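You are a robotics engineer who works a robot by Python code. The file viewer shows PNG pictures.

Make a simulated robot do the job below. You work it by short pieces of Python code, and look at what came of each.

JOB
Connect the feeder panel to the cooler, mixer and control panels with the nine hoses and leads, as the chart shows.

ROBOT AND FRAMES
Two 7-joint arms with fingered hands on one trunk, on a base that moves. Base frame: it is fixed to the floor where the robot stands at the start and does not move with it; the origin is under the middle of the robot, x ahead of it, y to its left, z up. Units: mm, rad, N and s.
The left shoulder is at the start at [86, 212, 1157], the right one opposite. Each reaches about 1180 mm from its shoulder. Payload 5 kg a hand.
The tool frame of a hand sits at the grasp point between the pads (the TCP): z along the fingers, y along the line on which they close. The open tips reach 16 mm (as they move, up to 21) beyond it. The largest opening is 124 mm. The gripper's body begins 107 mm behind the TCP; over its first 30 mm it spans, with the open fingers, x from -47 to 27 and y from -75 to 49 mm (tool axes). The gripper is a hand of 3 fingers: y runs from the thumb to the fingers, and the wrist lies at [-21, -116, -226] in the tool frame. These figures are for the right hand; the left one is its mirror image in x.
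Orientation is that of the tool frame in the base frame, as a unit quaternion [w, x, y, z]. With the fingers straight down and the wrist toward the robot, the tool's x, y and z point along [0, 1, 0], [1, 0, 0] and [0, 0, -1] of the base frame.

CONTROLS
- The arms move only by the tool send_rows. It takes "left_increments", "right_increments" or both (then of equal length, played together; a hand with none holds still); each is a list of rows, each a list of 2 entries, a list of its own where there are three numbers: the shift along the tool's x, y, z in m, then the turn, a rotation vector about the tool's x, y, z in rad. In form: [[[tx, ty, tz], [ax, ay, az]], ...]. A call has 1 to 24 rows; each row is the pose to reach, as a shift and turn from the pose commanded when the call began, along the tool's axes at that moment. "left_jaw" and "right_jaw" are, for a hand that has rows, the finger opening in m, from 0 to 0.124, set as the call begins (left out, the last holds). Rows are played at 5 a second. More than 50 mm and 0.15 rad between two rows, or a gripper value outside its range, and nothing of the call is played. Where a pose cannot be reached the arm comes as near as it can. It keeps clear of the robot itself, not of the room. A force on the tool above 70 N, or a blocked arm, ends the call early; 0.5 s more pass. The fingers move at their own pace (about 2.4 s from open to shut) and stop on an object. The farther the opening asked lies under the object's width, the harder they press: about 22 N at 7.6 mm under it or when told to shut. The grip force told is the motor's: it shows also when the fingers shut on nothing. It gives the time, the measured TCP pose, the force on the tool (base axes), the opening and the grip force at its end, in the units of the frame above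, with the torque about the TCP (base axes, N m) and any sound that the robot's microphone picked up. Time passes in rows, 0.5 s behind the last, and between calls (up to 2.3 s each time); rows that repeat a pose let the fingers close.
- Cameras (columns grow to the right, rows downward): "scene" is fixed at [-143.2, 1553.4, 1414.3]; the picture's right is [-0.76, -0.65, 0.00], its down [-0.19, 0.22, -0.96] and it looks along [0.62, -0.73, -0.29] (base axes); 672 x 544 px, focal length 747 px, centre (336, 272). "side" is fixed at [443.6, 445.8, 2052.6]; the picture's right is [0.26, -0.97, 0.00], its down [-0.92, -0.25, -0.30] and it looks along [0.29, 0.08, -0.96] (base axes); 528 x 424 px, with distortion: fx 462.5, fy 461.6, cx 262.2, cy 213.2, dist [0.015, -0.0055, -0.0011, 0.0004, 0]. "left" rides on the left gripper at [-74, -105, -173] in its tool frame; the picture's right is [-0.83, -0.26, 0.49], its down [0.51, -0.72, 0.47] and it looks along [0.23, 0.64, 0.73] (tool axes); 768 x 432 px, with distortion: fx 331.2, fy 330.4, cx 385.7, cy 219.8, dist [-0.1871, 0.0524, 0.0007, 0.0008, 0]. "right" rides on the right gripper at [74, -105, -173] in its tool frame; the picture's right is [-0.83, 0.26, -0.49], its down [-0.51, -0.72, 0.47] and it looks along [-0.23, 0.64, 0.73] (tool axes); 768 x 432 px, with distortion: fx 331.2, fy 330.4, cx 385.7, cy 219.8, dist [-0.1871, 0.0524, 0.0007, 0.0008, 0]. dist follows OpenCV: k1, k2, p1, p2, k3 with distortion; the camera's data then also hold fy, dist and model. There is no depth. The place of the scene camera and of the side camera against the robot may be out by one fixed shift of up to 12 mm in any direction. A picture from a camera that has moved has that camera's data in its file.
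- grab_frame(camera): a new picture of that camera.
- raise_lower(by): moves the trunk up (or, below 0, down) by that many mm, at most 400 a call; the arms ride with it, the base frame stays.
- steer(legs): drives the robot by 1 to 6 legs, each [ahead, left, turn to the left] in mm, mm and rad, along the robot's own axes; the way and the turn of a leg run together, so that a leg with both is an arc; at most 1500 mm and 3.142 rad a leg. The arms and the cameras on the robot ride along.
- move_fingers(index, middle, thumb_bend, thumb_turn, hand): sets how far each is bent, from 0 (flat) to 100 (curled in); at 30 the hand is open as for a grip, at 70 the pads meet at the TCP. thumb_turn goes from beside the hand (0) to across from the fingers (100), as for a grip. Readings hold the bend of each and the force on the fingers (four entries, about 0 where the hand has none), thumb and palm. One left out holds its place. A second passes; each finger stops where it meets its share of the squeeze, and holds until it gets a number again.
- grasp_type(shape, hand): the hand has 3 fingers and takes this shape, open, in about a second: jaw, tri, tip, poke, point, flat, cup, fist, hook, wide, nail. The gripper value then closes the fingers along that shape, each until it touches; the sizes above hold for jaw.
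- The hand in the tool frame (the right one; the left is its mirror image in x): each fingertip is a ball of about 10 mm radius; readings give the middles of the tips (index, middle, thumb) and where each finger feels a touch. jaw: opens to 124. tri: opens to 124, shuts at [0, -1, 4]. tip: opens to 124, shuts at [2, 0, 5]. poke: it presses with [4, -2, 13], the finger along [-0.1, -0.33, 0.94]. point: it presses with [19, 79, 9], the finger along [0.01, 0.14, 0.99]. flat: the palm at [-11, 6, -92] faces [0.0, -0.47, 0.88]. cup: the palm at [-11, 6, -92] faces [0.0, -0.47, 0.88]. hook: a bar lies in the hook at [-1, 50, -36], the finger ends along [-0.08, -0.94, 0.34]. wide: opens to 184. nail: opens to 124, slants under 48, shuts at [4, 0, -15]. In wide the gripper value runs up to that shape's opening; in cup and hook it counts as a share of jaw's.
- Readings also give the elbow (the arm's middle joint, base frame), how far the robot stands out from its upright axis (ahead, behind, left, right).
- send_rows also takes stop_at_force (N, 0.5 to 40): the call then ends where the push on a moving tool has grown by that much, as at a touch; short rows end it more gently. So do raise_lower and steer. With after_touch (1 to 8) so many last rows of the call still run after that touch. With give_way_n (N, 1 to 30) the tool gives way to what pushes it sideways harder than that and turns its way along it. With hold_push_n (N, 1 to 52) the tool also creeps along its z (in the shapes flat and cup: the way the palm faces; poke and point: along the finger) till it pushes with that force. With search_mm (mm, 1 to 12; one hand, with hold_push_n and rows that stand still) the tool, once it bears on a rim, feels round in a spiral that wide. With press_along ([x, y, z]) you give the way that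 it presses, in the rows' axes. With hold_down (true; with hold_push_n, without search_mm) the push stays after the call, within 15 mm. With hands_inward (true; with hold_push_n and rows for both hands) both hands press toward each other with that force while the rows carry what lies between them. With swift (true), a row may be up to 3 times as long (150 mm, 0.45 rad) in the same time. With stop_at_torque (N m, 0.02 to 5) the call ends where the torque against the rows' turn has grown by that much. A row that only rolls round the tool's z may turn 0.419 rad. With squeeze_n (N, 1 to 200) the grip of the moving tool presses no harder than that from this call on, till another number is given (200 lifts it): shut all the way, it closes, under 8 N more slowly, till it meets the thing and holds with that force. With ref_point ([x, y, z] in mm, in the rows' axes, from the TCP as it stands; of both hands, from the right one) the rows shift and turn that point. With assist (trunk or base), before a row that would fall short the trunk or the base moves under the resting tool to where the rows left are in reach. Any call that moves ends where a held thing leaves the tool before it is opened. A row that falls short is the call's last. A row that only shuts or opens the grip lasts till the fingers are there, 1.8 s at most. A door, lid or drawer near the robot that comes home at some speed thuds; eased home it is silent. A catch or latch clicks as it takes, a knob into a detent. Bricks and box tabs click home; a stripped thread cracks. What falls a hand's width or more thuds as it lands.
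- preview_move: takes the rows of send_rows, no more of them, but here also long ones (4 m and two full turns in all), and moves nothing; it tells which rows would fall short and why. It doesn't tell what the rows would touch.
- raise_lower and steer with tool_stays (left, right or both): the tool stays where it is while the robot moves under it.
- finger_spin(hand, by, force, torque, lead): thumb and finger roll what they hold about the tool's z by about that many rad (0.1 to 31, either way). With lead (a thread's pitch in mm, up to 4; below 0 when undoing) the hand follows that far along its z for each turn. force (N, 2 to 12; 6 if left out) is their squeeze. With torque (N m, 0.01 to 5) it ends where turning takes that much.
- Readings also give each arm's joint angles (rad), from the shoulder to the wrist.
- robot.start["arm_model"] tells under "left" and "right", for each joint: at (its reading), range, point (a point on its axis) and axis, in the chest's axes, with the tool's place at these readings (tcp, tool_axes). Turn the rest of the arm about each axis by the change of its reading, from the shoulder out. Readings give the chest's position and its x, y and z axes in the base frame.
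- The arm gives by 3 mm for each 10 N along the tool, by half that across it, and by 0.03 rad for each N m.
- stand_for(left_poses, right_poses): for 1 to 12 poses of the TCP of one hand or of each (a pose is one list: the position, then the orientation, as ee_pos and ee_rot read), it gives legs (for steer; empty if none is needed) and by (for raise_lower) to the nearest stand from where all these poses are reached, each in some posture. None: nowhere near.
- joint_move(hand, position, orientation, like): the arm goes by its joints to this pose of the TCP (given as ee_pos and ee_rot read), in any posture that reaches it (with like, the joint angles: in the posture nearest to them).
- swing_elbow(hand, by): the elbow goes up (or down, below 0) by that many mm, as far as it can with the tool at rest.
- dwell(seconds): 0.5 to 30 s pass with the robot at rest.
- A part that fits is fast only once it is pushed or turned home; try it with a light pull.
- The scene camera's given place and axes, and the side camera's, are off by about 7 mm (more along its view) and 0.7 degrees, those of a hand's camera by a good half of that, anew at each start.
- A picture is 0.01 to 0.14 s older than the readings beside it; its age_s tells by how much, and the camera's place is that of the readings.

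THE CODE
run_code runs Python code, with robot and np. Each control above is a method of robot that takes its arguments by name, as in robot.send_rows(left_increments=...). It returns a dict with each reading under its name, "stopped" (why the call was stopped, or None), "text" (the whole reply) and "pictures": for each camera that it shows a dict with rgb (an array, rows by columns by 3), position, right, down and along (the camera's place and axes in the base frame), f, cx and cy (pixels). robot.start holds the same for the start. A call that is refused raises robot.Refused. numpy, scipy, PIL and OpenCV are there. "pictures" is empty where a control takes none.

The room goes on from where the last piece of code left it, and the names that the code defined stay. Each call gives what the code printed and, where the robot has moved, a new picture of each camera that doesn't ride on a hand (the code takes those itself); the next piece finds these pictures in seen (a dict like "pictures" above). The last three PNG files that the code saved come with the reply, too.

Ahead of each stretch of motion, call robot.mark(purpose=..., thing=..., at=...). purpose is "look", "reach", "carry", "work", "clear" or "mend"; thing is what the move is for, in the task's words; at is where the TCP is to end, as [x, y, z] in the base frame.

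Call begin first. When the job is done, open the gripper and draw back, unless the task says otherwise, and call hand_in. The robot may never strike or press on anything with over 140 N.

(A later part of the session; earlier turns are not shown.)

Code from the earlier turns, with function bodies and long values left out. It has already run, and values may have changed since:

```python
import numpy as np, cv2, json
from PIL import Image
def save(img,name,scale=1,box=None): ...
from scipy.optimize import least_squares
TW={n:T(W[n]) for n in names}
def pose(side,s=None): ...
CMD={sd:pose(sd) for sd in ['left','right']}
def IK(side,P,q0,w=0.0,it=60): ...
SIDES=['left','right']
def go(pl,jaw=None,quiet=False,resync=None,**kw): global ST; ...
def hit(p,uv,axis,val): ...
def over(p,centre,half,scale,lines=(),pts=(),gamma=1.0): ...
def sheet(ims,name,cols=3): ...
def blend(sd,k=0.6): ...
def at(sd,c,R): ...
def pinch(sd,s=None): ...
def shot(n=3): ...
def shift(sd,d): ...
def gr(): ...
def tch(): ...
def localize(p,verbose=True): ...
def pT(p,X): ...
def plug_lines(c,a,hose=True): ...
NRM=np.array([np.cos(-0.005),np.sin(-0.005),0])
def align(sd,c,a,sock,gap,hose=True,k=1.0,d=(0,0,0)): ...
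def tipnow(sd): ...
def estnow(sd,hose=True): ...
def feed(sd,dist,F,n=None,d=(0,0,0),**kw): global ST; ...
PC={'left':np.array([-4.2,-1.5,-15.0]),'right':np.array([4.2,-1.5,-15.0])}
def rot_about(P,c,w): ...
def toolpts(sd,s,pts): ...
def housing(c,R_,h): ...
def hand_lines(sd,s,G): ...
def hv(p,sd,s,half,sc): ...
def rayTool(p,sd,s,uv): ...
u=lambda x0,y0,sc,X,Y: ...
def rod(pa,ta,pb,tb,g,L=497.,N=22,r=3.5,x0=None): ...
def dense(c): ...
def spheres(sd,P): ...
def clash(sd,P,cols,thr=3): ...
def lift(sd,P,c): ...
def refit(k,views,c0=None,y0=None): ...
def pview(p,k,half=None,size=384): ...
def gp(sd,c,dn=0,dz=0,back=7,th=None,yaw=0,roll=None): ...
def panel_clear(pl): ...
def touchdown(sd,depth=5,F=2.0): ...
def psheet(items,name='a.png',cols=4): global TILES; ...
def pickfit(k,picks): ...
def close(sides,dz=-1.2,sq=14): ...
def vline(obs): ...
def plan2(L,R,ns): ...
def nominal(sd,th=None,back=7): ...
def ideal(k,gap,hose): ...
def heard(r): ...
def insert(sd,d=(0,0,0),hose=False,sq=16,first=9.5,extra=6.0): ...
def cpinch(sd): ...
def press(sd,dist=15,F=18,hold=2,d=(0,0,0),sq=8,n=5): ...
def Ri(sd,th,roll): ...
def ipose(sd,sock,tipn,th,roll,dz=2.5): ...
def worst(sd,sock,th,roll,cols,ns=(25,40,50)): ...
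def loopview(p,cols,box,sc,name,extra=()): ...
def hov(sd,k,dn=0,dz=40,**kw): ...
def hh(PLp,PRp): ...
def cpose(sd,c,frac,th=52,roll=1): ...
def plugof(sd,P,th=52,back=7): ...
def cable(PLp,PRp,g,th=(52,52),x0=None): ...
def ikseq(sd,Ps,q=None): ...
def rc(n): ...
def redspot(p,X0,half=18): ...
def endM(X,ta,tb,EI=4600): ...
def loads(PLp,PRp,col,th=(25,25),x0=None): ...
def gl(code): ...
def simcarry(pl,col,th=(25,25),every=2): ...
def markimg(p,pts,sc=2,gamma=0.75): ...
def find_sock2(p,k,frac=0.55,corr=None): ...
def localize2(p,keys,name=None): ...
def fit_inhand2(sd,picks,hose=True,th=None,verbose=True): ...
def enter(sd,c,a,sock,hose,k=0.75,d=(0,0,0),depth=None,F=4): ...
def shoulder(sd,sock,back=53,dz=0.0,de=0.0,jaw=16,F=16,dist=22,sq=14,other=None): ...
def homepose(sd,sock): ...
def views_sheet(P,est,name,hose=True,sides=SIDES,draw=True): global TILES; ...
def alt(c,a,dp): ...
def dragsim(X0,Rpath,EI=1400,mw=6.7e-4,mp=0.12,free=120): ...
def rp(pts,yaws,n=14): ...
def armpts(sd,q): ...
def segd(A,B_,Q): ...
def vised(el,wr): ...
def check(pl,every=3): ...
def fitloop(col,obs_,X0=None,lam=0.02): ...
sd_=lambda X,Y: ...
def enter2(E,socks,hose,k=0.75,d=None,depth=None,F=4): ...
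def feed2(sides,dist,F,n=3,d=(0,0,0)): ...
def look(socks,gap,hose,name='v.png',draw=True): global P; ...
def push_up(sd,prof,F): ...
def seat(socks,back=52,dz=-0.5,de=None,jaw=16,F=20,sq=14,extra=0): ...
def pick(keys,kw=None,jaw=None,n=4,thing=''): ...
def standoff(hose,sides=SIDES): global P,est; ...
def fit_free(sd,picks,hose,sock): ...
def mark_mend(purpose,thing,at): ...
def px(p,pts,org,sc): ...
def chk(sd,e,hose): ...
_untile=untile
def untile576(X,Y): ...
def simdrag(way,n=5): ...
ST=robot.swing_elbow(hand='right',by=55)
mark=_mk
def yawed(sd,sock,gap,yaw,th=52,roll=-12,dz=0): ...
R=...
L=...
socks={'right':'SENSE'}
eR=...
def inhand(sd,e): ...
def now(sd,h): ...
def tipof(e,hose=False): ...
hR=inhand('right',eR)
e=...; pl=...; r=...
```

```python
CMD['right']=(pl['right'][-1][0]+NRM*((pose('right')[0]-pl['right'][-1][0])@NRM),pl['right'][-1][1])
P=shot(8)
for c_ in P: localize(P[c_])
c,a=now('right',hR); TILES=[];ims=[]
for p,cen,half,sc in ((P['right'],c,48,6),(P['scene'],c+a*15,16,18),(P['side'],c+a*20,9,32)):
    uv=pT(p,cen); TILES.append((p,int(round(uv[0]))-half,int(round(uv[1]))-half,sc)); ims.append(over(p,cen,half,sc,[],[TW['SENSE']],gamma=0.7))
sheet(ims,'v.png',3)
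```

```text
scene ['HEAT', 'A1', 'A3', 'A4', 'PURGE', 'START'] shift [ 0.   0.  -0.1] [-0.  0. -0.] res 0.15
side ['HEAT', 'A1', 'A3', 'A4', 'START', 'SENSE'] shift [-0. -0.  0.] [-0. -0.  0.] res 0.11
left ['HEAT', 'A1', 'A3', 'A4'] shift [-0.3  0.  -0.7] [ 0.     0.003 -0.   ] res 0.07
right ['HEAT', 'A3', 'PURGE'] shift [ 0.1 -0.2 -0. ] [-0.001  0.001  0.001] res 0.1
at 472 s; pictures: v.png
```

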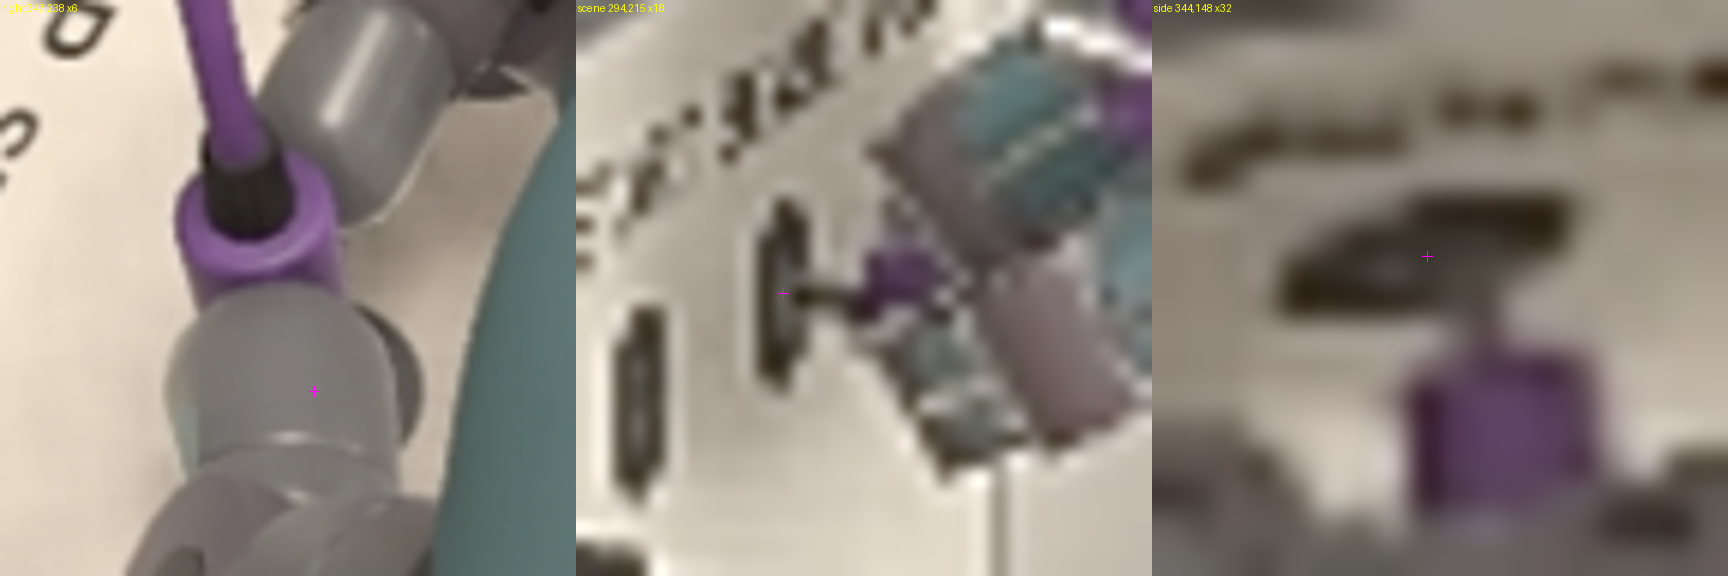

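```python
untile=untile576
e1=fit_inhand2('right',[('rear',254,208),('sr',243,160),('front',872,303),('tip',795,294),('front',1498,368),('tip',1466,262)],False)
untile=_untile
print((tipof(e1)-TW['SENSE']).round(1),(tipof(now('right',hR))-TW['SENSE']).round(1),pinch('right').round(1))
c,a=e1; L_=plug_lines(c,a,False)
sheet([over(P['right'],c,48,6,L_,gamma=0.75),over(P['scene'],c+a*15,16,18,L_,gamma=0.75),over(P['side'],c+a*20,9,32,L_,gamma=0.75)],'a.png',3)
```

```text
right hand shift [ 0.1 -0.2  0.2] c [ 988.8  -76.8 1001.2] yaw,pitch [-0.6 -1. ] tip [1016.3  -77.1 1000.8] res [ 0.3  1.3  0.3 -0.7  1.2 -0.4 -1.7  0.2  0.4  2.8 -0.1 -2.2 -0.6  0.6 -1.8  0.4 -0.2]
[ 0.9 -3.4 -1.1] [ 1.9 -1.   0.5] [ 983.3  -76.7 1005.9]
at 472 s; pictures: a.png
```

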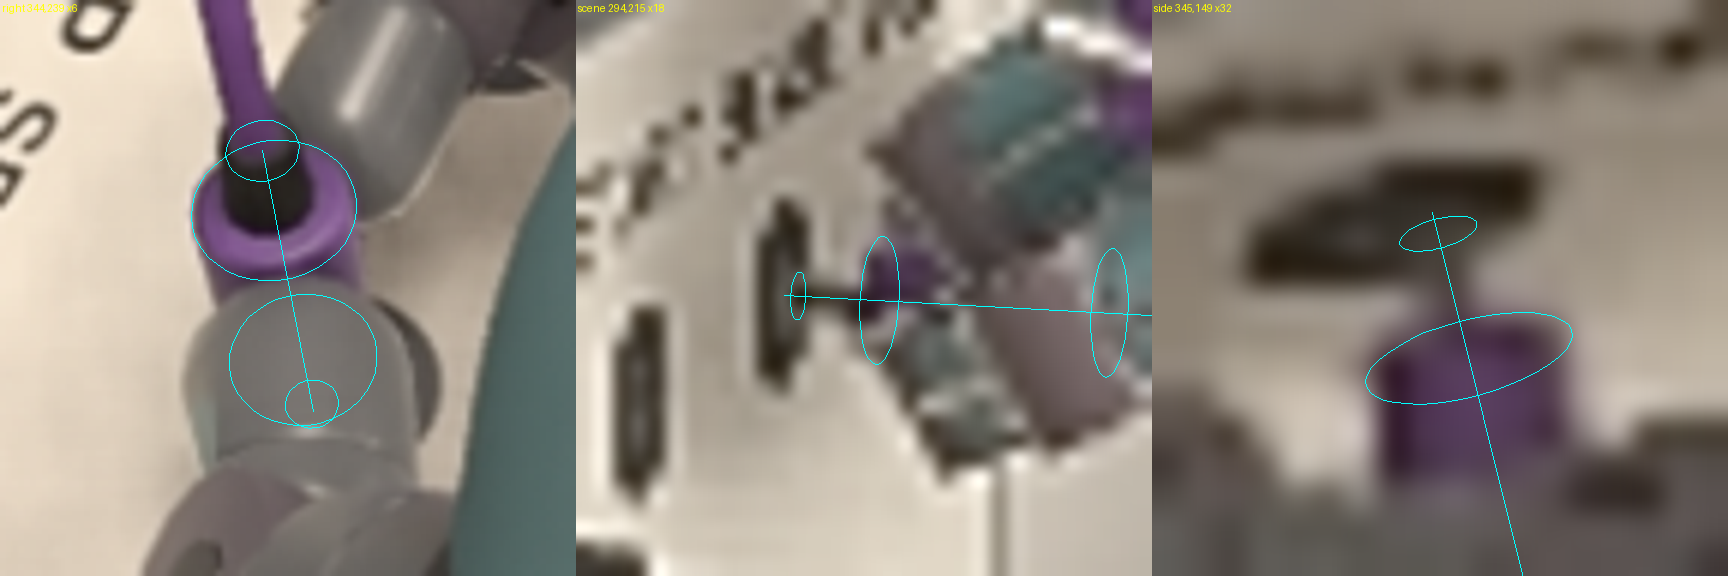

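```python
hR=inhand('right',e1)
r=go({'right':[shift('right',[-1.8,1.0,0.2]),shift('right',[-1.8,3.1,0.6])]},quiet=True)
e=now('right',hR); d=tipof(e)-TW['SENSE']; print('tip-sock',d.round(1))
corr=np.array([0,-d[1],-d[2]-0.4])*0.7
r=go({'right':[shift('right',corr+NRM*s_) for s_ in (2,4.5,7)]},stop_at_force=4.5,resync=False); tch()
if r['stopped']: CMD['right']=(CMD['right'][0]+NRM*((pose('right')[0]-CMD['right'][0])@NRM),CMD['right'][1])
print('tip-sock',(tipof(now('right',hR))-TW['SENSE']).round(1))
look(socks,-4,False)
```

```text
tip-sock [-0.8  0.3 -1.8]
t 473.7 stopped: stopped in row 3 (right hand): the held thing left the tool; the commanded pose is now the measured one
  > right joints allow a turn about the tool's z of: [2.443, -0.175]
  > heard: thud
  > stops so far: 2
  > stopped in row 3 (right hand): the held thing left the tool; the commanded pose is now the measured one
right p [1001.2  -74.6 1000.8] err [-1.8 -0.3 -1.2] [-0.003  0.001  0.005] F [ 0.9 -0.3 -0.5] M [ 0.   -0.02  0.  ] gap 0.0 grip 4.5
    tips [[6.0, 7.5, -14.0], [-13.0, -4.1, -56.4], [2.1, -9.2, -15.8]] ff [0.0, 0.0, 0.1, 0.0, 0.0, 0.2] elbow [ 487. -281. 1419.] q [ 1.88  0.77 -2.38  1.36  0.22  0.16  0.27]
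touch [[-6.0, 6.6, -12.5], None, [-6.4, -9.4, -13.0]] None
tip-sock [ 4.2 -1.3 -0.2]
at 475 s; pictures: scene, side, v.png
```

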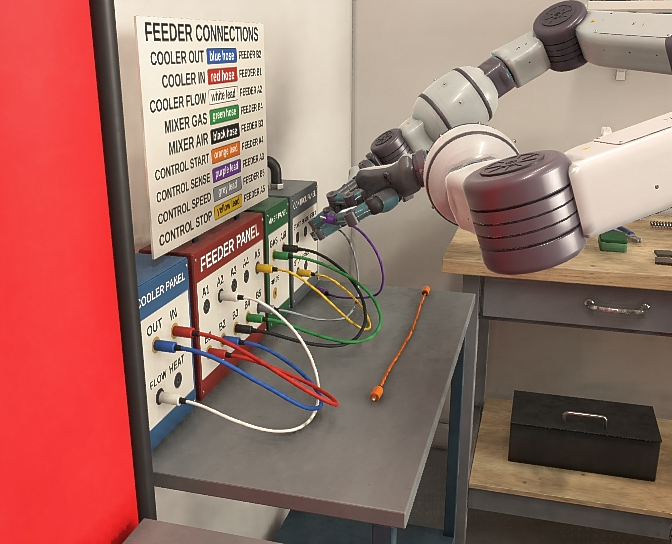

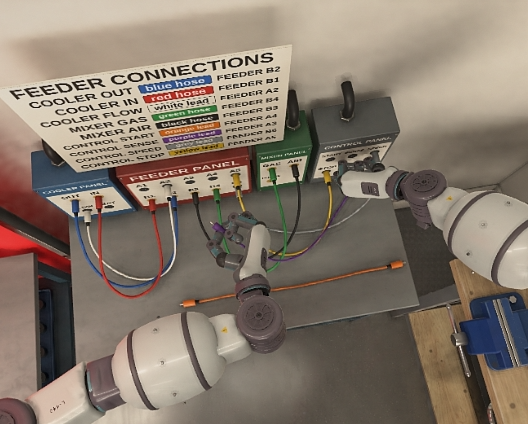

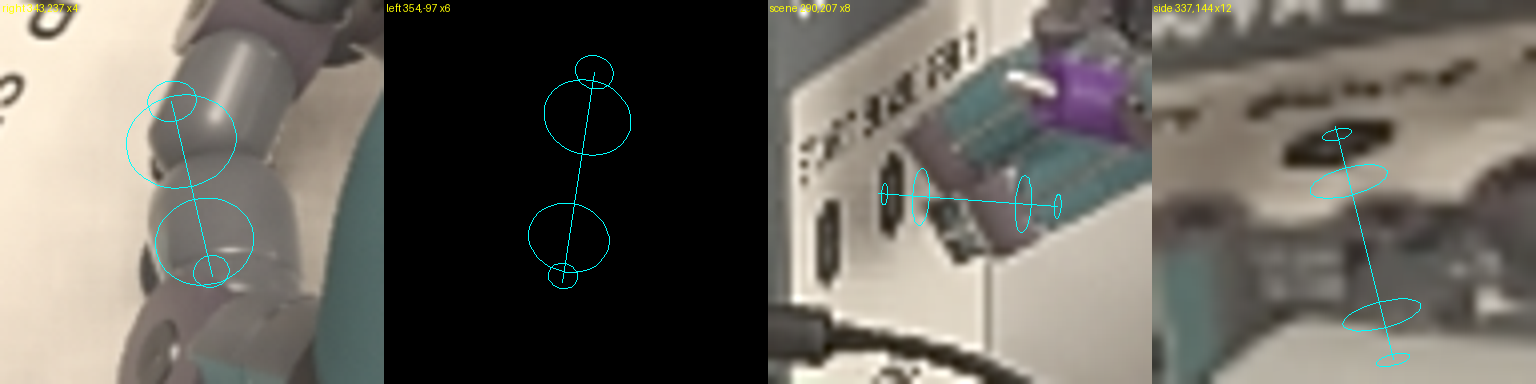

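```python
for sd in SIDES: blend(sd,1.0 if sd=='right' else 0.5)
P=shot(3)
for c_ in P: localize(P[c_],False)
save(P['side']['rgb'],'a.png',5,(180,150,430,320)); save(P['right']['rgb'],'c.png',1.5); save(P['scene']['rgb'],'b.png',5,(230,170,450,360))
print(hit(P['scene'],(322,291),2,858))
print(PC)
```

```text
[980.261 -87.056 858.   ]
{'left': array([ -4.2,  -1.5, -15. ]), 'right': array([  4.2,  -1.5, -15. ])}
at 475 s; pictures: a.png, c.png, b.png
```

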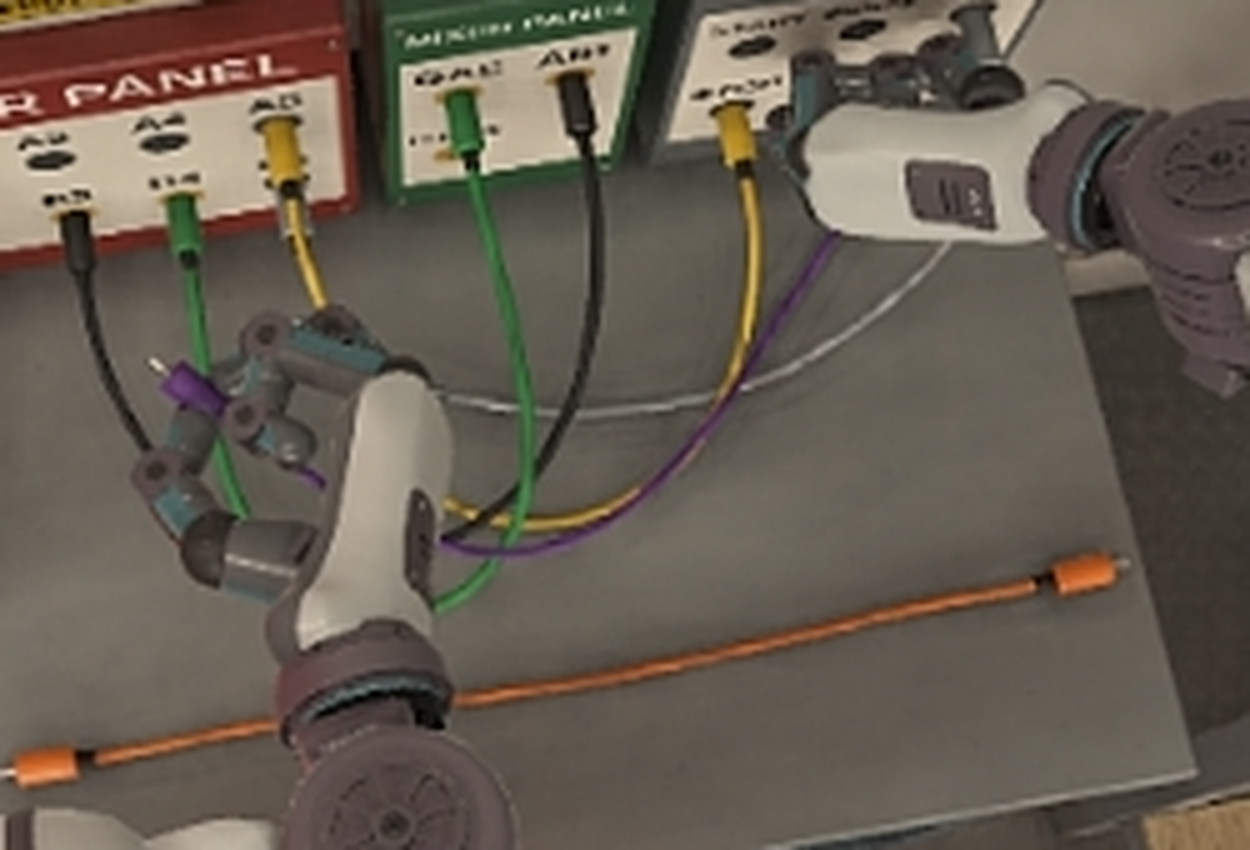

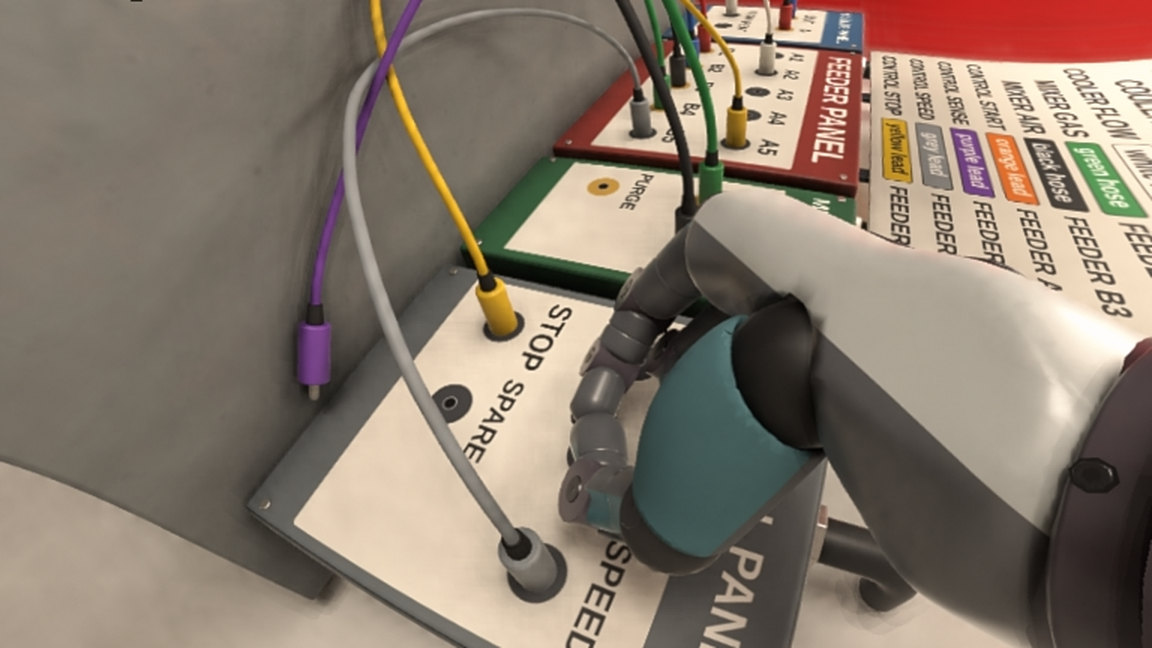

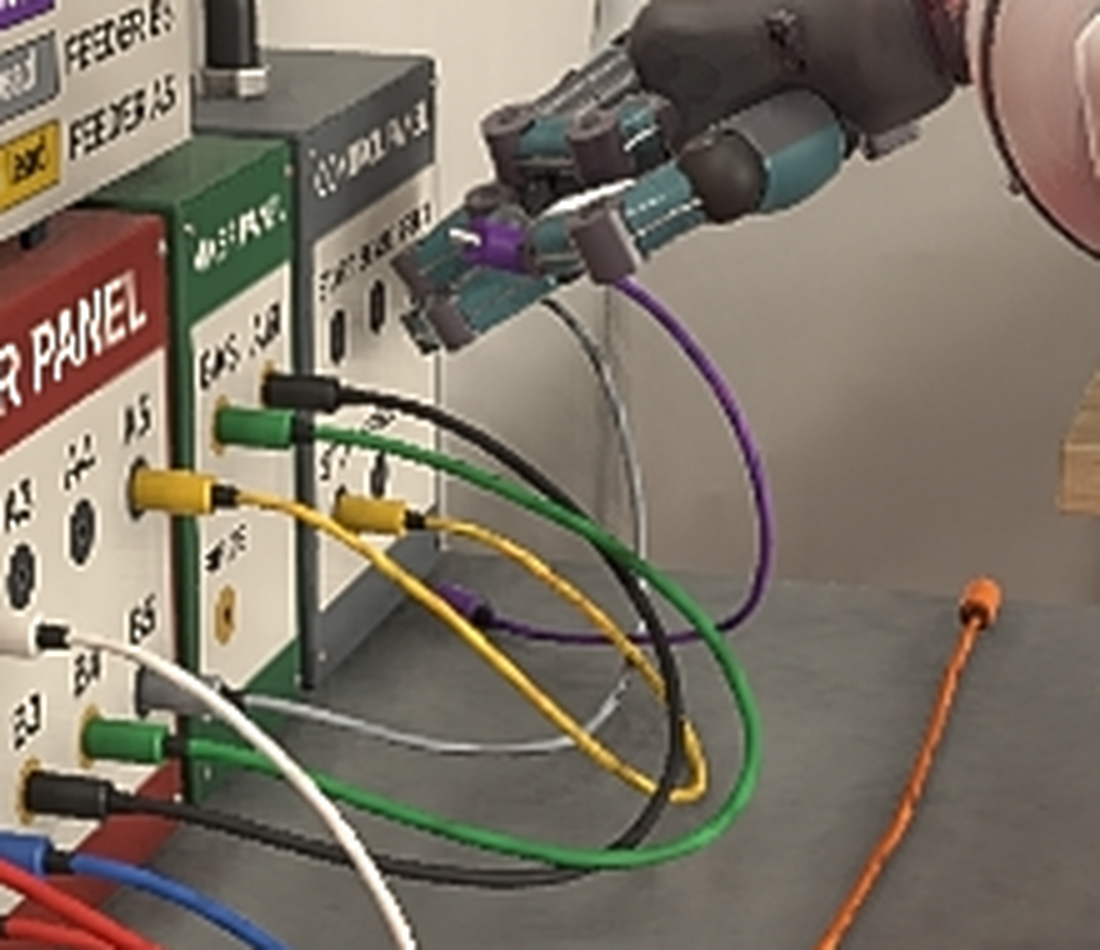

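```python
FRG=-0.1
Hh=np.array([805,-110,956.])
def airpose(c,out=0,deep=0.0):
    R_=cpose('right',[0,0,0],FRG,-38,0)[1]; t=np.radians(52); a=R_@np.array([-np.cos(t),0,np.sin(t)]); dn=R_@np.array([np.sin(t),0,np.cos(t)])
    return at('right',np.array(c)-7*a-dn*(out+deep),R_)
pg=airpose(Hh); print(plugof('right',pg))
Rr=[cpose('right',[972,-75,1008],0.97,52,-8),cpose('right',[930,-105,1045],0.9,48,-2),cpose('right',[880,-190,1055],0.62,25,0),cpose('right',[825,-215,1005],0.22,-12,0),airpose(Hh,out=85)]
Lw=[cpose('left',[851,262,1128],0.5,68,0),cpose('left',[860,215,1200],0.54,80,0),cpose('left',[890,95,1345],0.6,95,0),cpose('left',[950,-15,1485],0.65,100,0),cpose('left',[832,-80,1490],0.55,100,0)]
pl=plan2(Lw,Rr,[2,4,7,9,10]); panel_clear(pl); print(check(pl))
q=np.array(ST['right_joint angles'])
for i,p_ in enumerate(pl['right']+[pg]):
    q,e=IK('right',p_,q,0,15); pts=armpts('right',q)
    if i%3==0 or i>30: print(i,q.round(2),round(e,3),pts[3].round(),pts[5].round(),vised(pts[3],pts[5]))
```

```text
(array([ 805.391, -107.531,  956.   ]), array([ 0.,  0., -1.]))
left max step 29.7 0.065
right max step 19.3 0.109
{'left': {'panel': 39.3, 'table': 251.9, 'post': 460}, 'right': {'panel': 26.5, 'table': 103.0, 'post': 749}}
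rows 32 hand-hand 193 vise 180 {'left': ('elbow lowest', [533.0, 646.0, 1232.0], [1.82, -0.24, -1.49, 1.36, -0.03, -1.64, -0.19]), 'right': ('elbow lowest', [310.0, -412.0, 1376.0], [1.8, 1.25, -2.32, 1.6, -0.32, 0.15, 2.72])} {('right', 8): np.float64(0.17), ('right', 9): np.float64(0.41), ('right', 10): np.float64(0.62), ('right', 11): np.float64(0.72), ('right', 12): np.float64(0.54), ('right', 13): np.float64(0.15), ('right', 14): np.float64(0.01)}
CHECK FAILS
False
0 [ 1.87  0.79 -2.36  1.38  0.22  0.16  0.26] 0.0 [ 481. -289. 1418.] [ 826. -158. 1173.] 268
3 [ 1.92  0.87 -2.38  1.49  0.24  0.12  0.3 ] 0.0 [ 454. -315. 1431.] [ 796. -171. 1189.] 268
6 [ 2.04  0.93 -2.48  1.57  0.3   0.11  0.39] 0.0 [ 425. -336. 1457.] [ 768. -199. 1213.] 281
9 [ 2.22  0.89 -2.57  1.6   0.17  0.1   0.83] 0.385 [ 417. -326. 1513.] [ 777. -188. 1294.] 354
12 [ 2.22  0.94 -2.57  1.57 -0.81  0.22  2.02] 0.281 [ 401. -341. 1505.] [ 774. -225. 1295.] 350
15 [ 2.16  1.   -2.57  1.53 -0.88  0.35  2.32] 0.0 [ 388. -358. 1478.] [ 761. -271. 1254.] 311
18 [ 2.12  1.03 -2.56  1.49 -0.74  0.4   2.46] 0.0 [ 383. -365. 1462.] [ 756. -299. 1232.] 291
21 [ 2.08  1.06 -2.56  1.48 -0.64  0.39  2.59] 0.0 [ 375. -373. 1449.] [ 741. -318. 1206.] 267
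24 [ 2.05  1.1  -2.56  1.5  -0.56  0.34  2.69] 0.0 [ 360. -384. 1435.] [ 719. -329. 1181.] 246
27 [ 1.99  1.16 -2.5   1.54 -0.46  0.28  2.74] 0.0 [ 341. -396. 1414.] [ 693. -334. 1153.] 220
30 [ 1.87  1.22 -2.38  1.58 -0.36  0.19  2.74] 0.0 [ 318. -409. 1387.] [ 665. -329. 1123.] 191
31 [ 1.8   1.25 -2.32  1.6  -0.32  0.15  2.72] 0.0 [ 310. -412. 1376.] [ 655. -324. 1113.] 180
32 [ 1.86  1.12 -2.41  1.69 -0.32 -0.02  2.82] 0.0 [ 359. -388. 1393.] [ 669. -240. 1113.] 185
at 475 s; pictures: none, as the robot has not moved
```

```python
print(np.round(robot.start['arm_model']['right']['range'],2).tolist())
def simq(sd,ps,q=None,every=4):
    q=np.array(ST[sd+'_joint angles']) if q is None else q; me=0; vd=1e9; lo=1e9
    for i,p_ in enumerate(ps):
        q,e=IK(sd,p_,q,0,15); pts=armpts(sd,q); me=max(me,e); vd=min(vd,vised(pts[3],pts[5]))
        if every and (i%every==0): print('  ',i,q.round(2),round(e,3),pts[3].round())
    return q,me,vd
for FRG in (0.2,0,-0.2,-0.4,-0.6):
  for Hz in (956,1000):
    Hh=np.array([805,-110,Hz])
    Rr=[cpose('right',[972,-75,1008],0.97,52,-8),cpose('right',[925,-105,1040],0.88,52,-2),cpose('right',[860,-175,1035],0.45,45,0),cpose('right',[815,-205,1000],0.5*FRG+0.05,10,0),airpose(Hh,out=85)]
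    pl=plan2(None,Rr,[2,4,7,9,10]); q,me,vd=simq('right',pl['right']+[airpose(Hh,out=40),airpose(Hh)],every=0); print(FRG,Hz,q.round(2),round(me,3),vd,armpts('right',q)[3].round())
```

```text
[[-1.15, 2.97], [-0.4, 2.57], [-2.57, 2.57], [0.03, 2.51], [-2.86, 2.86], [-2.01, 2.01], [-3.0, 3.0]]
right max step 19.5 0.121
0.2 956 [ 1.42  1.13 -1.77  1.42  2.53 -0.6  -0.47] 0.0 160 [ 357. -383. 1309.]
right max step 19.5 0.121
0.2 1000 [ 1.51  1.16 -1.81  1.47  2.49 -0.62 -0.39] 0.0 197 [ 349. -391. 1332.]
right max step 19.5 0.117
0 956 [ 1.5   1.2  -1.9   1.61  2.21 -0.26  0.05] 0.0 161 [ 330. -400. 1329.]
right max step 19.5 0.117
0 1000 [ 1.6   1.23 -1.94  1.66  2.1  -0.3   0.19] 0.0 199 [ 320. -407. 1350.]
right max step 19.5 0.121
-0.2 956 [ 1.34  1.25 -1.72  1.77  0.73 -0.3   1.66] 0.0 160 [ 303. -410. 1311.]
right max step 19.5 0.121
-0.2 1000 [ 1.51  1.28 -1.84  1.82  0.83 -0.33  1.61] 0.0 200 [ 298. -415. 1340.]
right max step 19.5 0.137
-0.4 956 [ 1.39  1.23 -1.8   1.89  0.27 -0.62  2.32] 0.0 164 [ 313. -406. 1314.]
right max step 19.5 0.137
-0.4 1000 [ 1.48  1.26 -1.82  1.94  0.38 -0.65  2.23] 0.0 200 [ 303. -413. 1334.]
right max step 19.5 0.156
-0.6 956 [ 1.41  1.16 -1.84  1.95  0.23 -0.98  2.6 ] 0.0 173 [ 341. -392. 1309.]
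right max step 19.5 0.156
-0.6 1000 [ 1.48  1.19 -1.83  2.    0.31 -1.01  2.53] 0.0 207 [ 332. -399. 1327.]
at 475 s; pictures: none, as the robot has not moved
```

```python
FRG=-0.45; Hh=np.array([810,-90,1000.])
Rr=[cpose('right',[972,-75,1008],0.97,52,-8),cpose('right',[925,-110,1040],0.88,52,-2),cpose('right',[850,-180,1040],0.45,47,0),cpose('right',[785,-185,1020],-0.1,12,0),airpose(Hh,out=90)]
Lw=[cpose('left',[851,262,1128],0.5,68,0),cpose('left',[860,215,1200],0.54,80,0),cpose('left',[890,95,1345],0.6,95,0),cpose('left',[950,-15,1490],0.65,100,0),cpose('left',[838,-62,1534],0.55,100,0)]
pl=plan2(Lw,Rr,[2,4,7,9,11]); panel_clear(pl); assert check(pl)
simq('right',pl['right'])
mark('mend','purple lead lifted out from behind the grey lead',Lw[-1][0])
r=go({sd:v[:22] for sd,v in pl.items()},jaw={'right':24})
if not r['stopped']: r=go({sd:v[22:] for sd,v in pl.items()})
tch()
```

```text
left max step 29.6 0.065
right max step 20.4 0.129
{'left': {'panel': 39.3, 'table': 251.9, 'post': 460}, 'right': {'panel': 26.3, 'table': 142.9, 'post': 749}}
rows 33 hand-hand 120 vise 204 {'left': ('elbow lowest', [533.0, 646.0, 1232.0], [1.87, -0.21, -1.45, 1.37, 0.01, -1.62, -0.23]), 'right': ('elbow lowest', [242.0, -433.0, 1345.0], [1.47, 1.4, -1.85, 2.03, 0.31, -0.67, 2.31])} 
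   0 [ 1.87  0.79 -2.37  1.38  0.22  0.16  0.27] 0.0 [ 481. -288. 1419.]
   4 [ 1.91  0.94 -2.32  1.55  0.24  0.06  0.27] 0.0 [ 429. -338. 1422.]
   8 [ 1.86  1.11 -2.2   1.73  0.27 -0.25  0.32] 0.0 [ 369. -382. 1399.]
   12 [ 1.82  1.15 -2.12  1.87  0.31 -0.71  0.52] 0.0 [ 353. -391. 1389.]
   16 [ 1.79  1.15 -2.06  1.91  0.5  -0.96  0.78] 0.0 [ 355. -391. 1386.]
   20 [ 1.76  1.17 -1.99  1.89  0.74 -1.05  1.05] 0.0 [ 345. -396. 1381.]
   24 [ 1.72  1.24 -1.94  1.91  0.8  -1.    1.34] 0.0 [ 317. -409. 1372.]
   28 [ 1.63  1.33 -1.9   1.97  0.7  -0.84  1.7 ] 0.0 [ 274. -425. 1360.]
   32 [ 1.47  1.4  -1.85  2.03  0.31 -0.67  2.31] 0.0 [ 242. -433. 1345.]
t 479.5 stopped: stopped in row 21 (left hand): the held thing left the tool; the commanded pose is now the measured one
  > left joints allow a turn about the tool's z of: [1.571, -2.094]
  > right joints allow a turn about the tool's z of: [2.269, -3.665]
  > heard: thud, thud
  > stops so far: 2
  > stopped in row 21 (left hand): the held thing left the tool; the commanded pose is now the measured one
left p [ 952.4   20.5 1464.6] err [-10.3  29.4 -32.1] [-0.014  0.004  0.013] F [0.6 0.5 0.4] M [-0.01  0.07 -0.05] gap 0.0 grip 9.9
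    tips [[-6.2, 7.9, -13.0], [12.8, -5.7, -57.0], [-3.4, -10.2, -16.1]] ff [0.0, 0.0, 0.0, 0.1, 0.1, 0.1] elbow [ 597.  425. 1412.] q [ 1.75  0.   -1.5   1.43 -0.07 -1.32 -0.14]
right p [ 803.  -191.5 1014.8] err [17.6  0.9  8.6] [-0.203 -0.025  0.239] F [ 0.4  0.6 -0.3] M [-0.03  0.06  0.02] gap 22.8 grip 0.0
    tips [[4.6, 21.6, -14.7], [-12.5, -4.0, -55.6], [3.6, -23.0, -16.8]] ff [0.0, 0.0, 0.1, 0.0, 0.1, 0.0] elbow [ 354. -394. 1383.] q [ 1.79  1.15 -2.03  1.9   0.64 -1.03  0.94]
touch None None
at 480 s; pictures: scene, side
```

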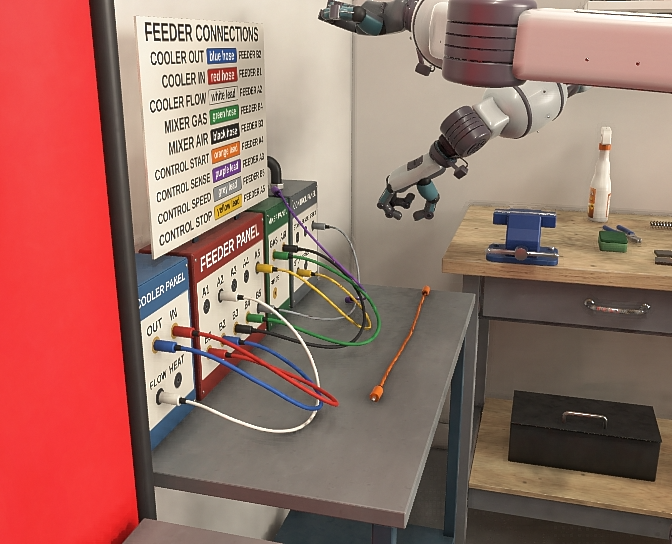

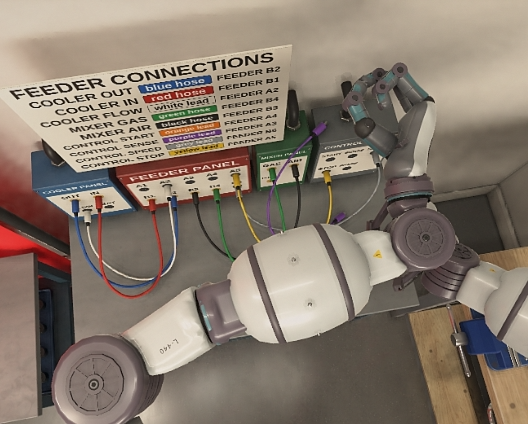

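```python
for sd in SIDES: CMD[sd]=pose(sd)
P=shot(5)
for c_ in P: localize(P[c_],False)
save(P['side']['rgb'],'a.png',8,(230,90,400,250)); save(P['scene']['rgb'],'b.png',7,(230,150,410,360))
Image.fromarray(np.vstack([P['left']['rgb'],P['right']['rgb']]).astype(np.uint8)).resize((1152,1296)).save('c.png')
```

```text
at 480 s; pictures: a.png, b.png, c.png
```

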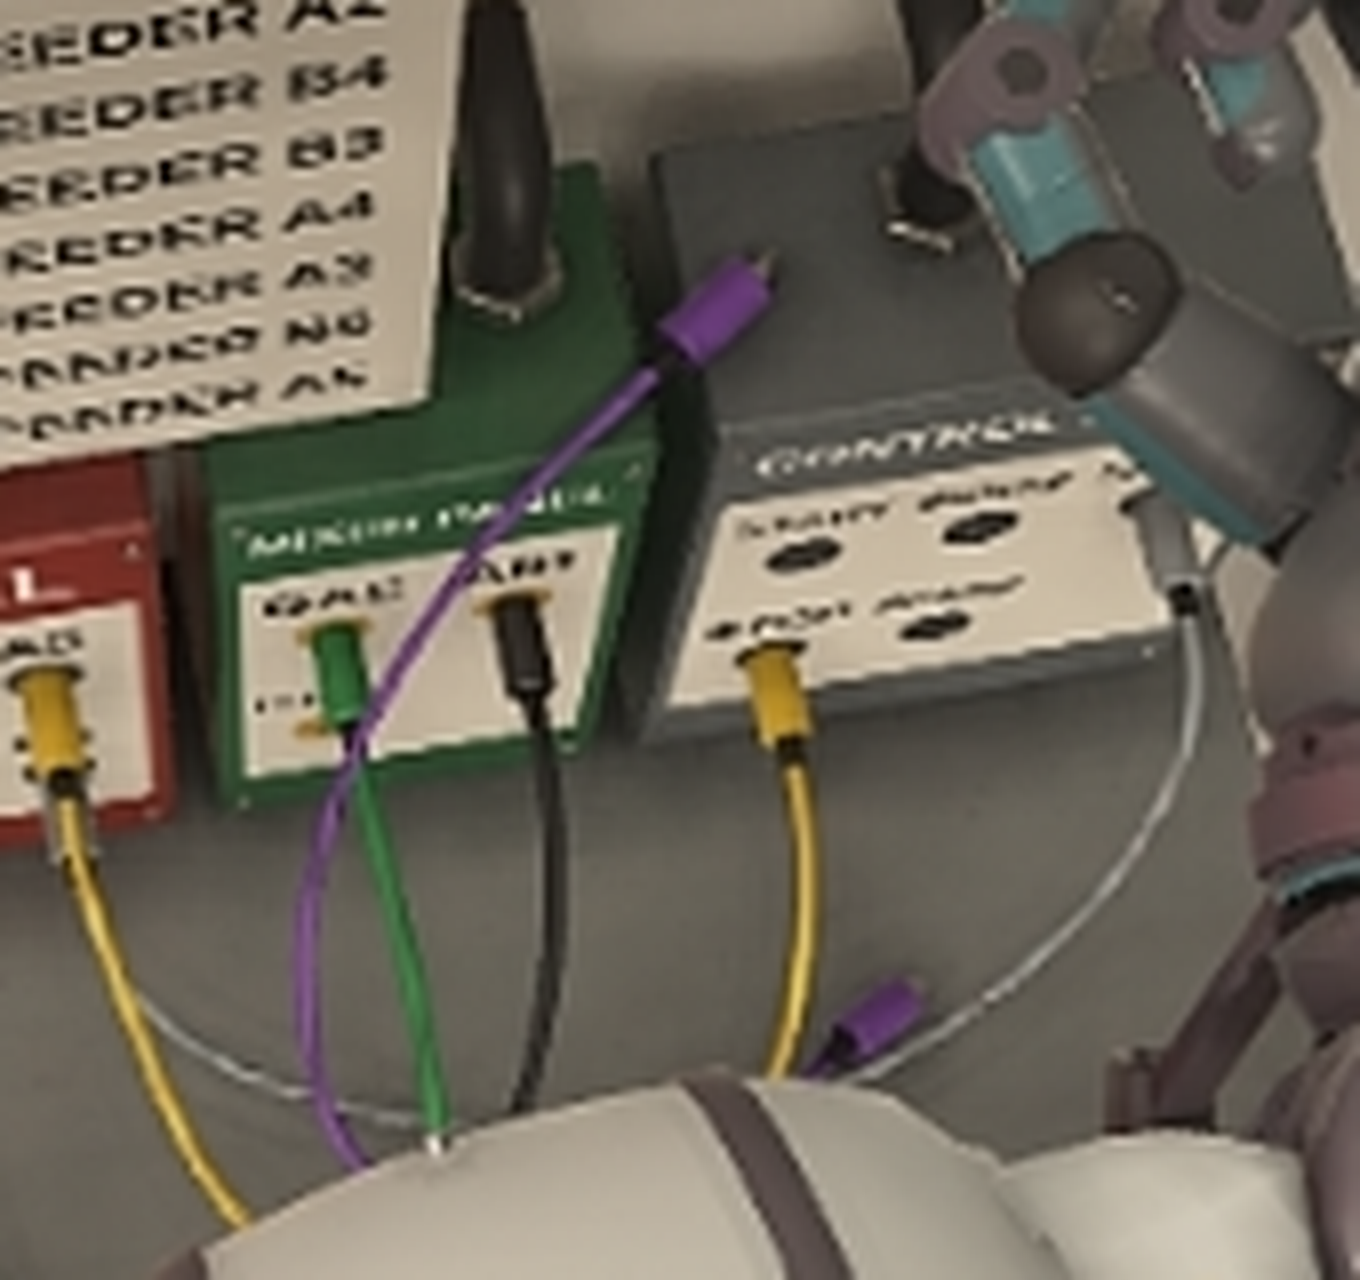

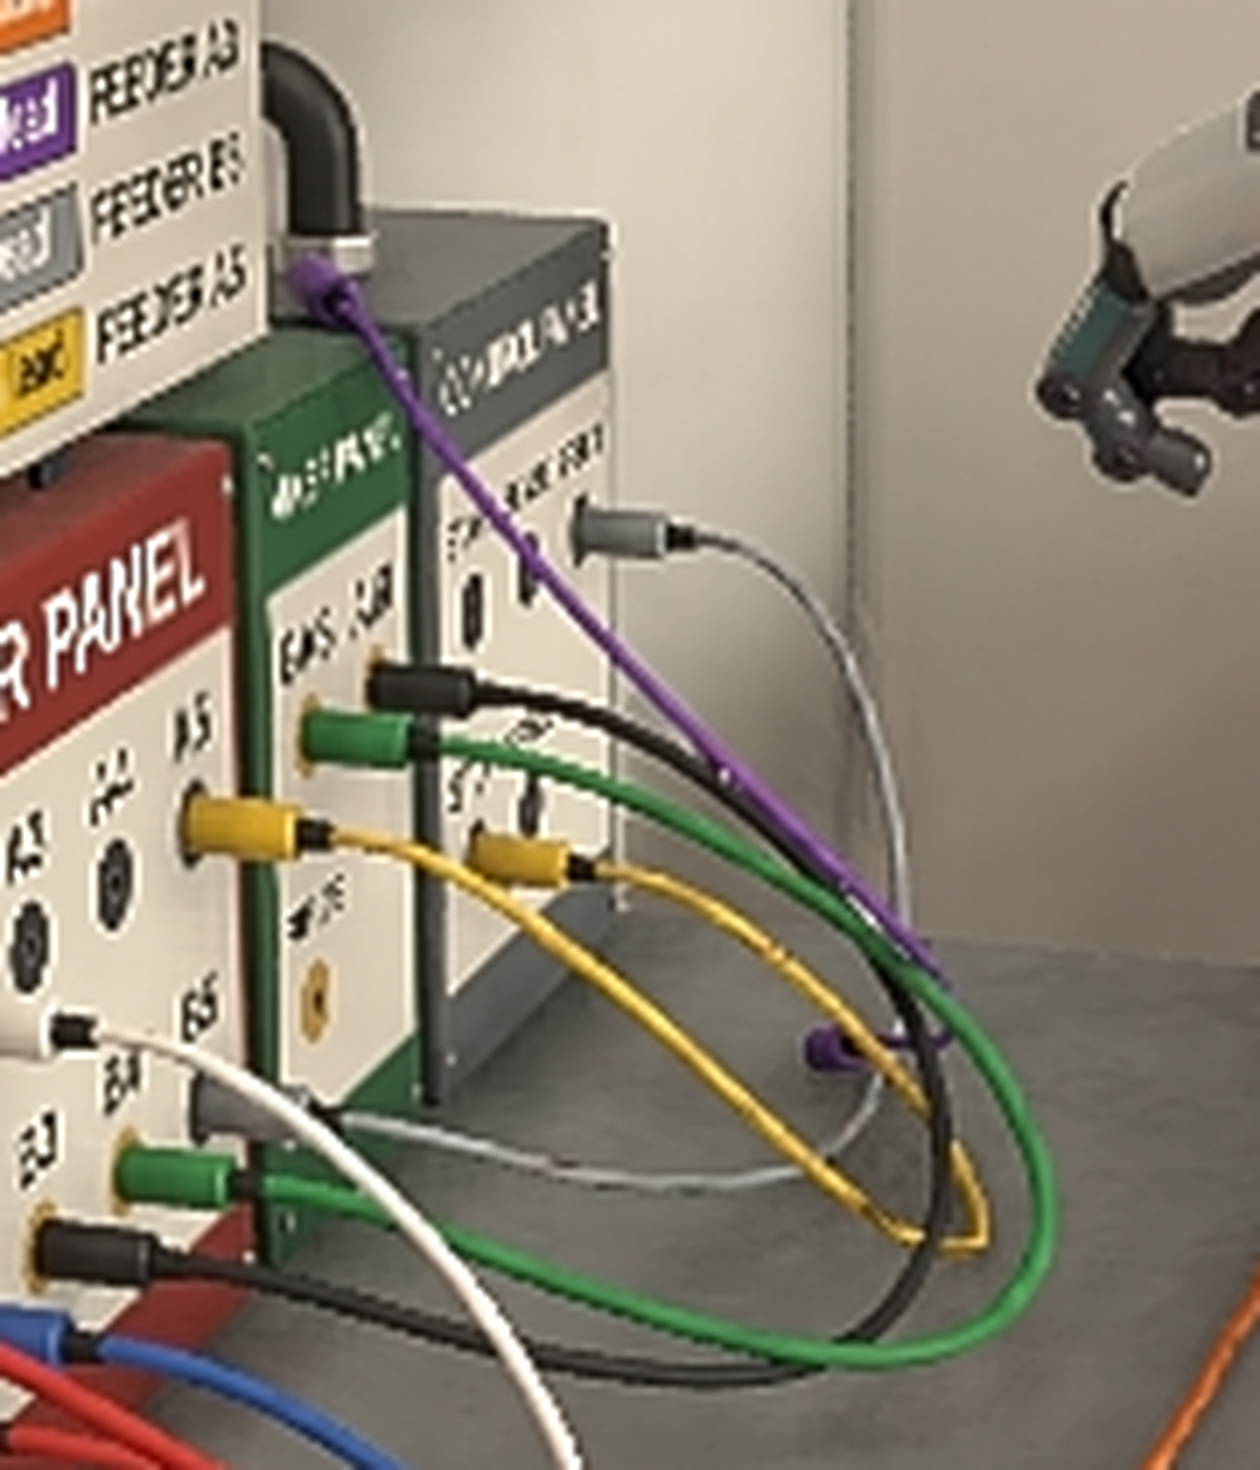

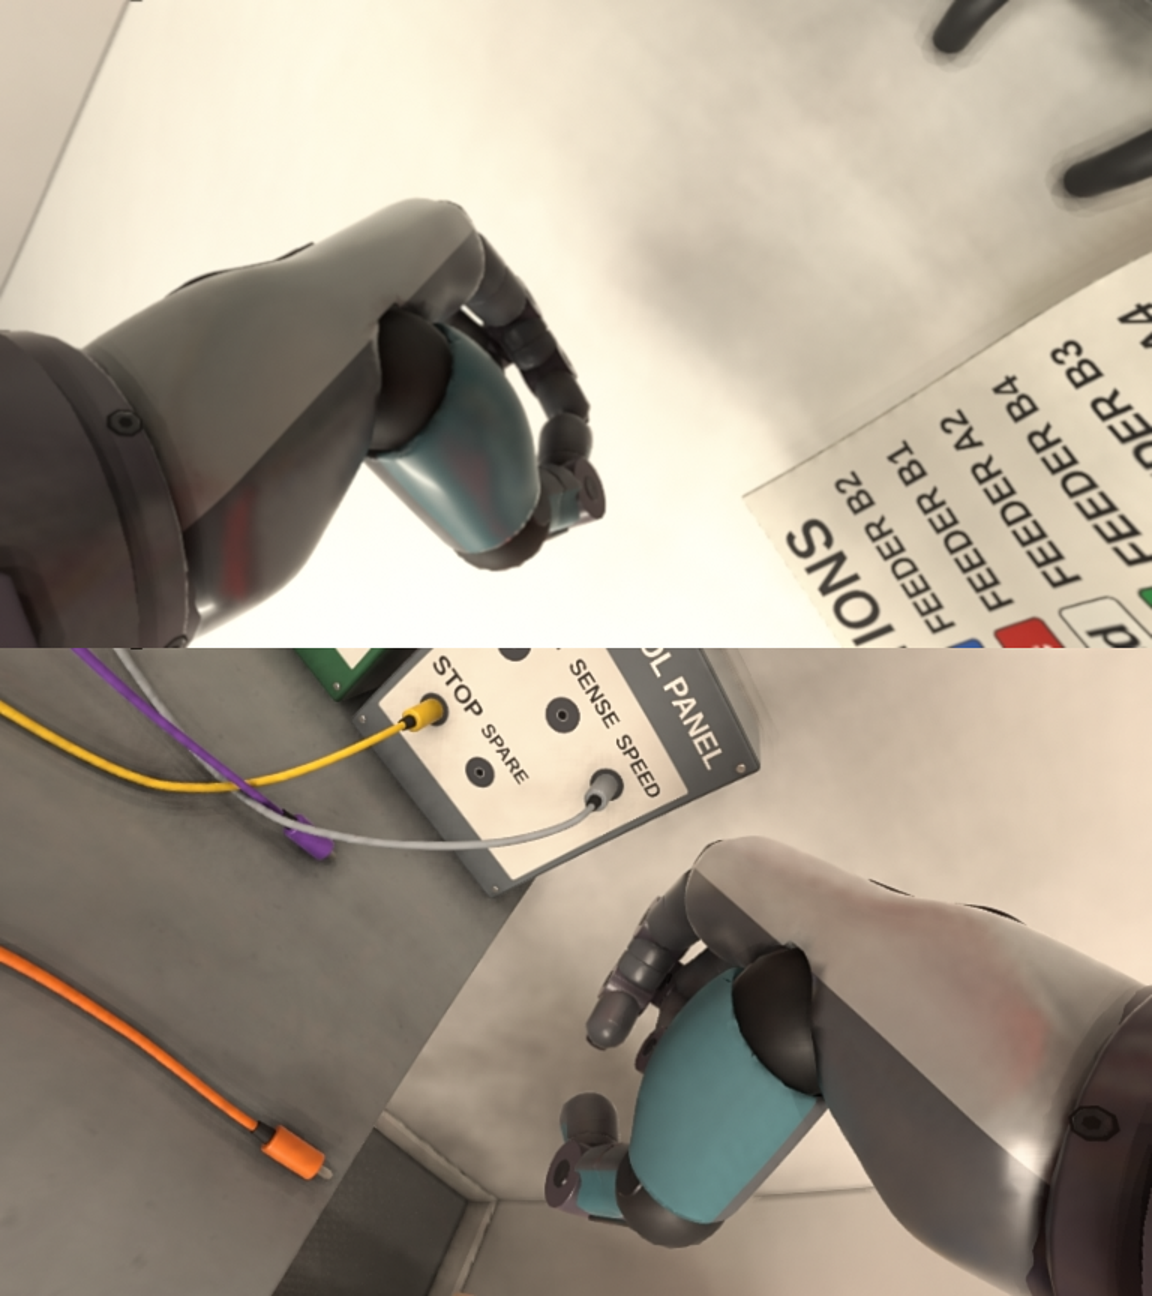

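```python
def tri(*obs,X0=(1000,50,1050.)):
    s=least_squares(lambda X:np.concatenate([pT(p,X)-uv for p,uv in obs]),np.array(X0,float)); return s.x.round(1),s.fun.round(1)
SD=lambda x,y:(P['side'],np.array([x,y])/8+(230,90)-0.5); SC=lambda x,y:(P['scene'],np.array([x,y])/7+(230,150)-0.5)
for nm,a_,b_ in [('T rear',(678,345),(336,296)),('T front',(750,280),(300,266)),('sr end',(650,372),(356,316)),('ctrl FL top',(722,428),(422,335)),('ctrl FR top',(1360,340),(604,222)),('mix FL top',(215,512),(245,430)),('mix FR top',(655,440),(410,338)),('mix pipe base',(508,285),(325,255)),('chart BR',(430,398),(268,330))]:
    print(nm,*tri(SD(*a_),SC(*b_)))
for q in [(720,428),(650,155),(920,205),(1000,380)]: print(q,hit(*SD(*q),2,1085).round())
# cord: intersect side rays with the scene curve
cur=np.array([(356,316),(410,400),(500,520),(600,635),(725,775),(850,895),(915,950),(950,1000),(945,1035),(900,1040),(850,1045)],float)
ss=np.linspace(0,len(cur)-1,300); C_=np.stack([np.interp(ss,np.arange(len(cur)),cur[:,k]) for k in range(2)],1)/7+(230,150)-0.5
for q in [(650,372),(560,455),(470,565),(400,665),(350,770),(310,900),(305,1020),(330,1120),(365,1165)]:
    zs=np.linspace(860,1130,271); Xs=np.array([hit(*SD(*q),2,z) for z in zs]); d=np.linalg.norm(pT(P['scene'],Xs)[:,None]-C_[None],axis=2).min(1); i=d.argmin(); print(q,Xs[i].round(),d[i].round(1))
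```

```text
T rear [1042.3   27.7 1108.5] [ 0.1  0.1 -0.1 -0. ]
T front [1059.9    4.6 1111.6] [-0.4 -0.9  0.9  0.3]
sr end [1034.9   36.1 1105.1] [ 0.4  1.  -0.9 -0.3]
ctrl FL top [1019.5   18.1 1096.3] [ 0.2  0.5 -0.4 -0.2]
ctrl FR top [1016.  -166.1 1097.6] [-0.2 -0.5  0.5  0.2]
mix FL top [1019.8  164.7 1098.3] [-0. -0.  0.  0.]
mix FR top [1017.    38.1 1099.6] [ 0.3  0.8 -0.7 -0.3]
mix pipe base [1041.2   72.4 1133.6] [ 2.8  6.1 -5.7 -2.3]
chart BR [1036.7  100.3 1112.6] [ 0.   0.1 -0.1 -0. ]
(720, 428) [1026.   16. 1085.]
(650, 155) [1116.   18. 1085.]
(920, 205) [1085.  -56. 1085.]
(1000, 380) [1026.  -66. 1085.]
(650, 372) [1037.   37. 1106.] 2.1
(560, 455) [1017.   67. 1104.] 0.1
(470, 565) [ 994.   96. 1091.] 0.2
(400, 665) [ 972.  120. 1080.] 0.3
(350, 770) [ 949.  138. 1064.] 0.4
(310, 900) [ 919.  155. 1043.] 0.4
(305, 1020) [ 892.  161. 1017.] 0.4
(330, 1120) [867. 158. 992.] 0.2
(365, 1165) [855. 149. 977.] 0.1
at 480 s; pictures: none, as the robot has not moved
```

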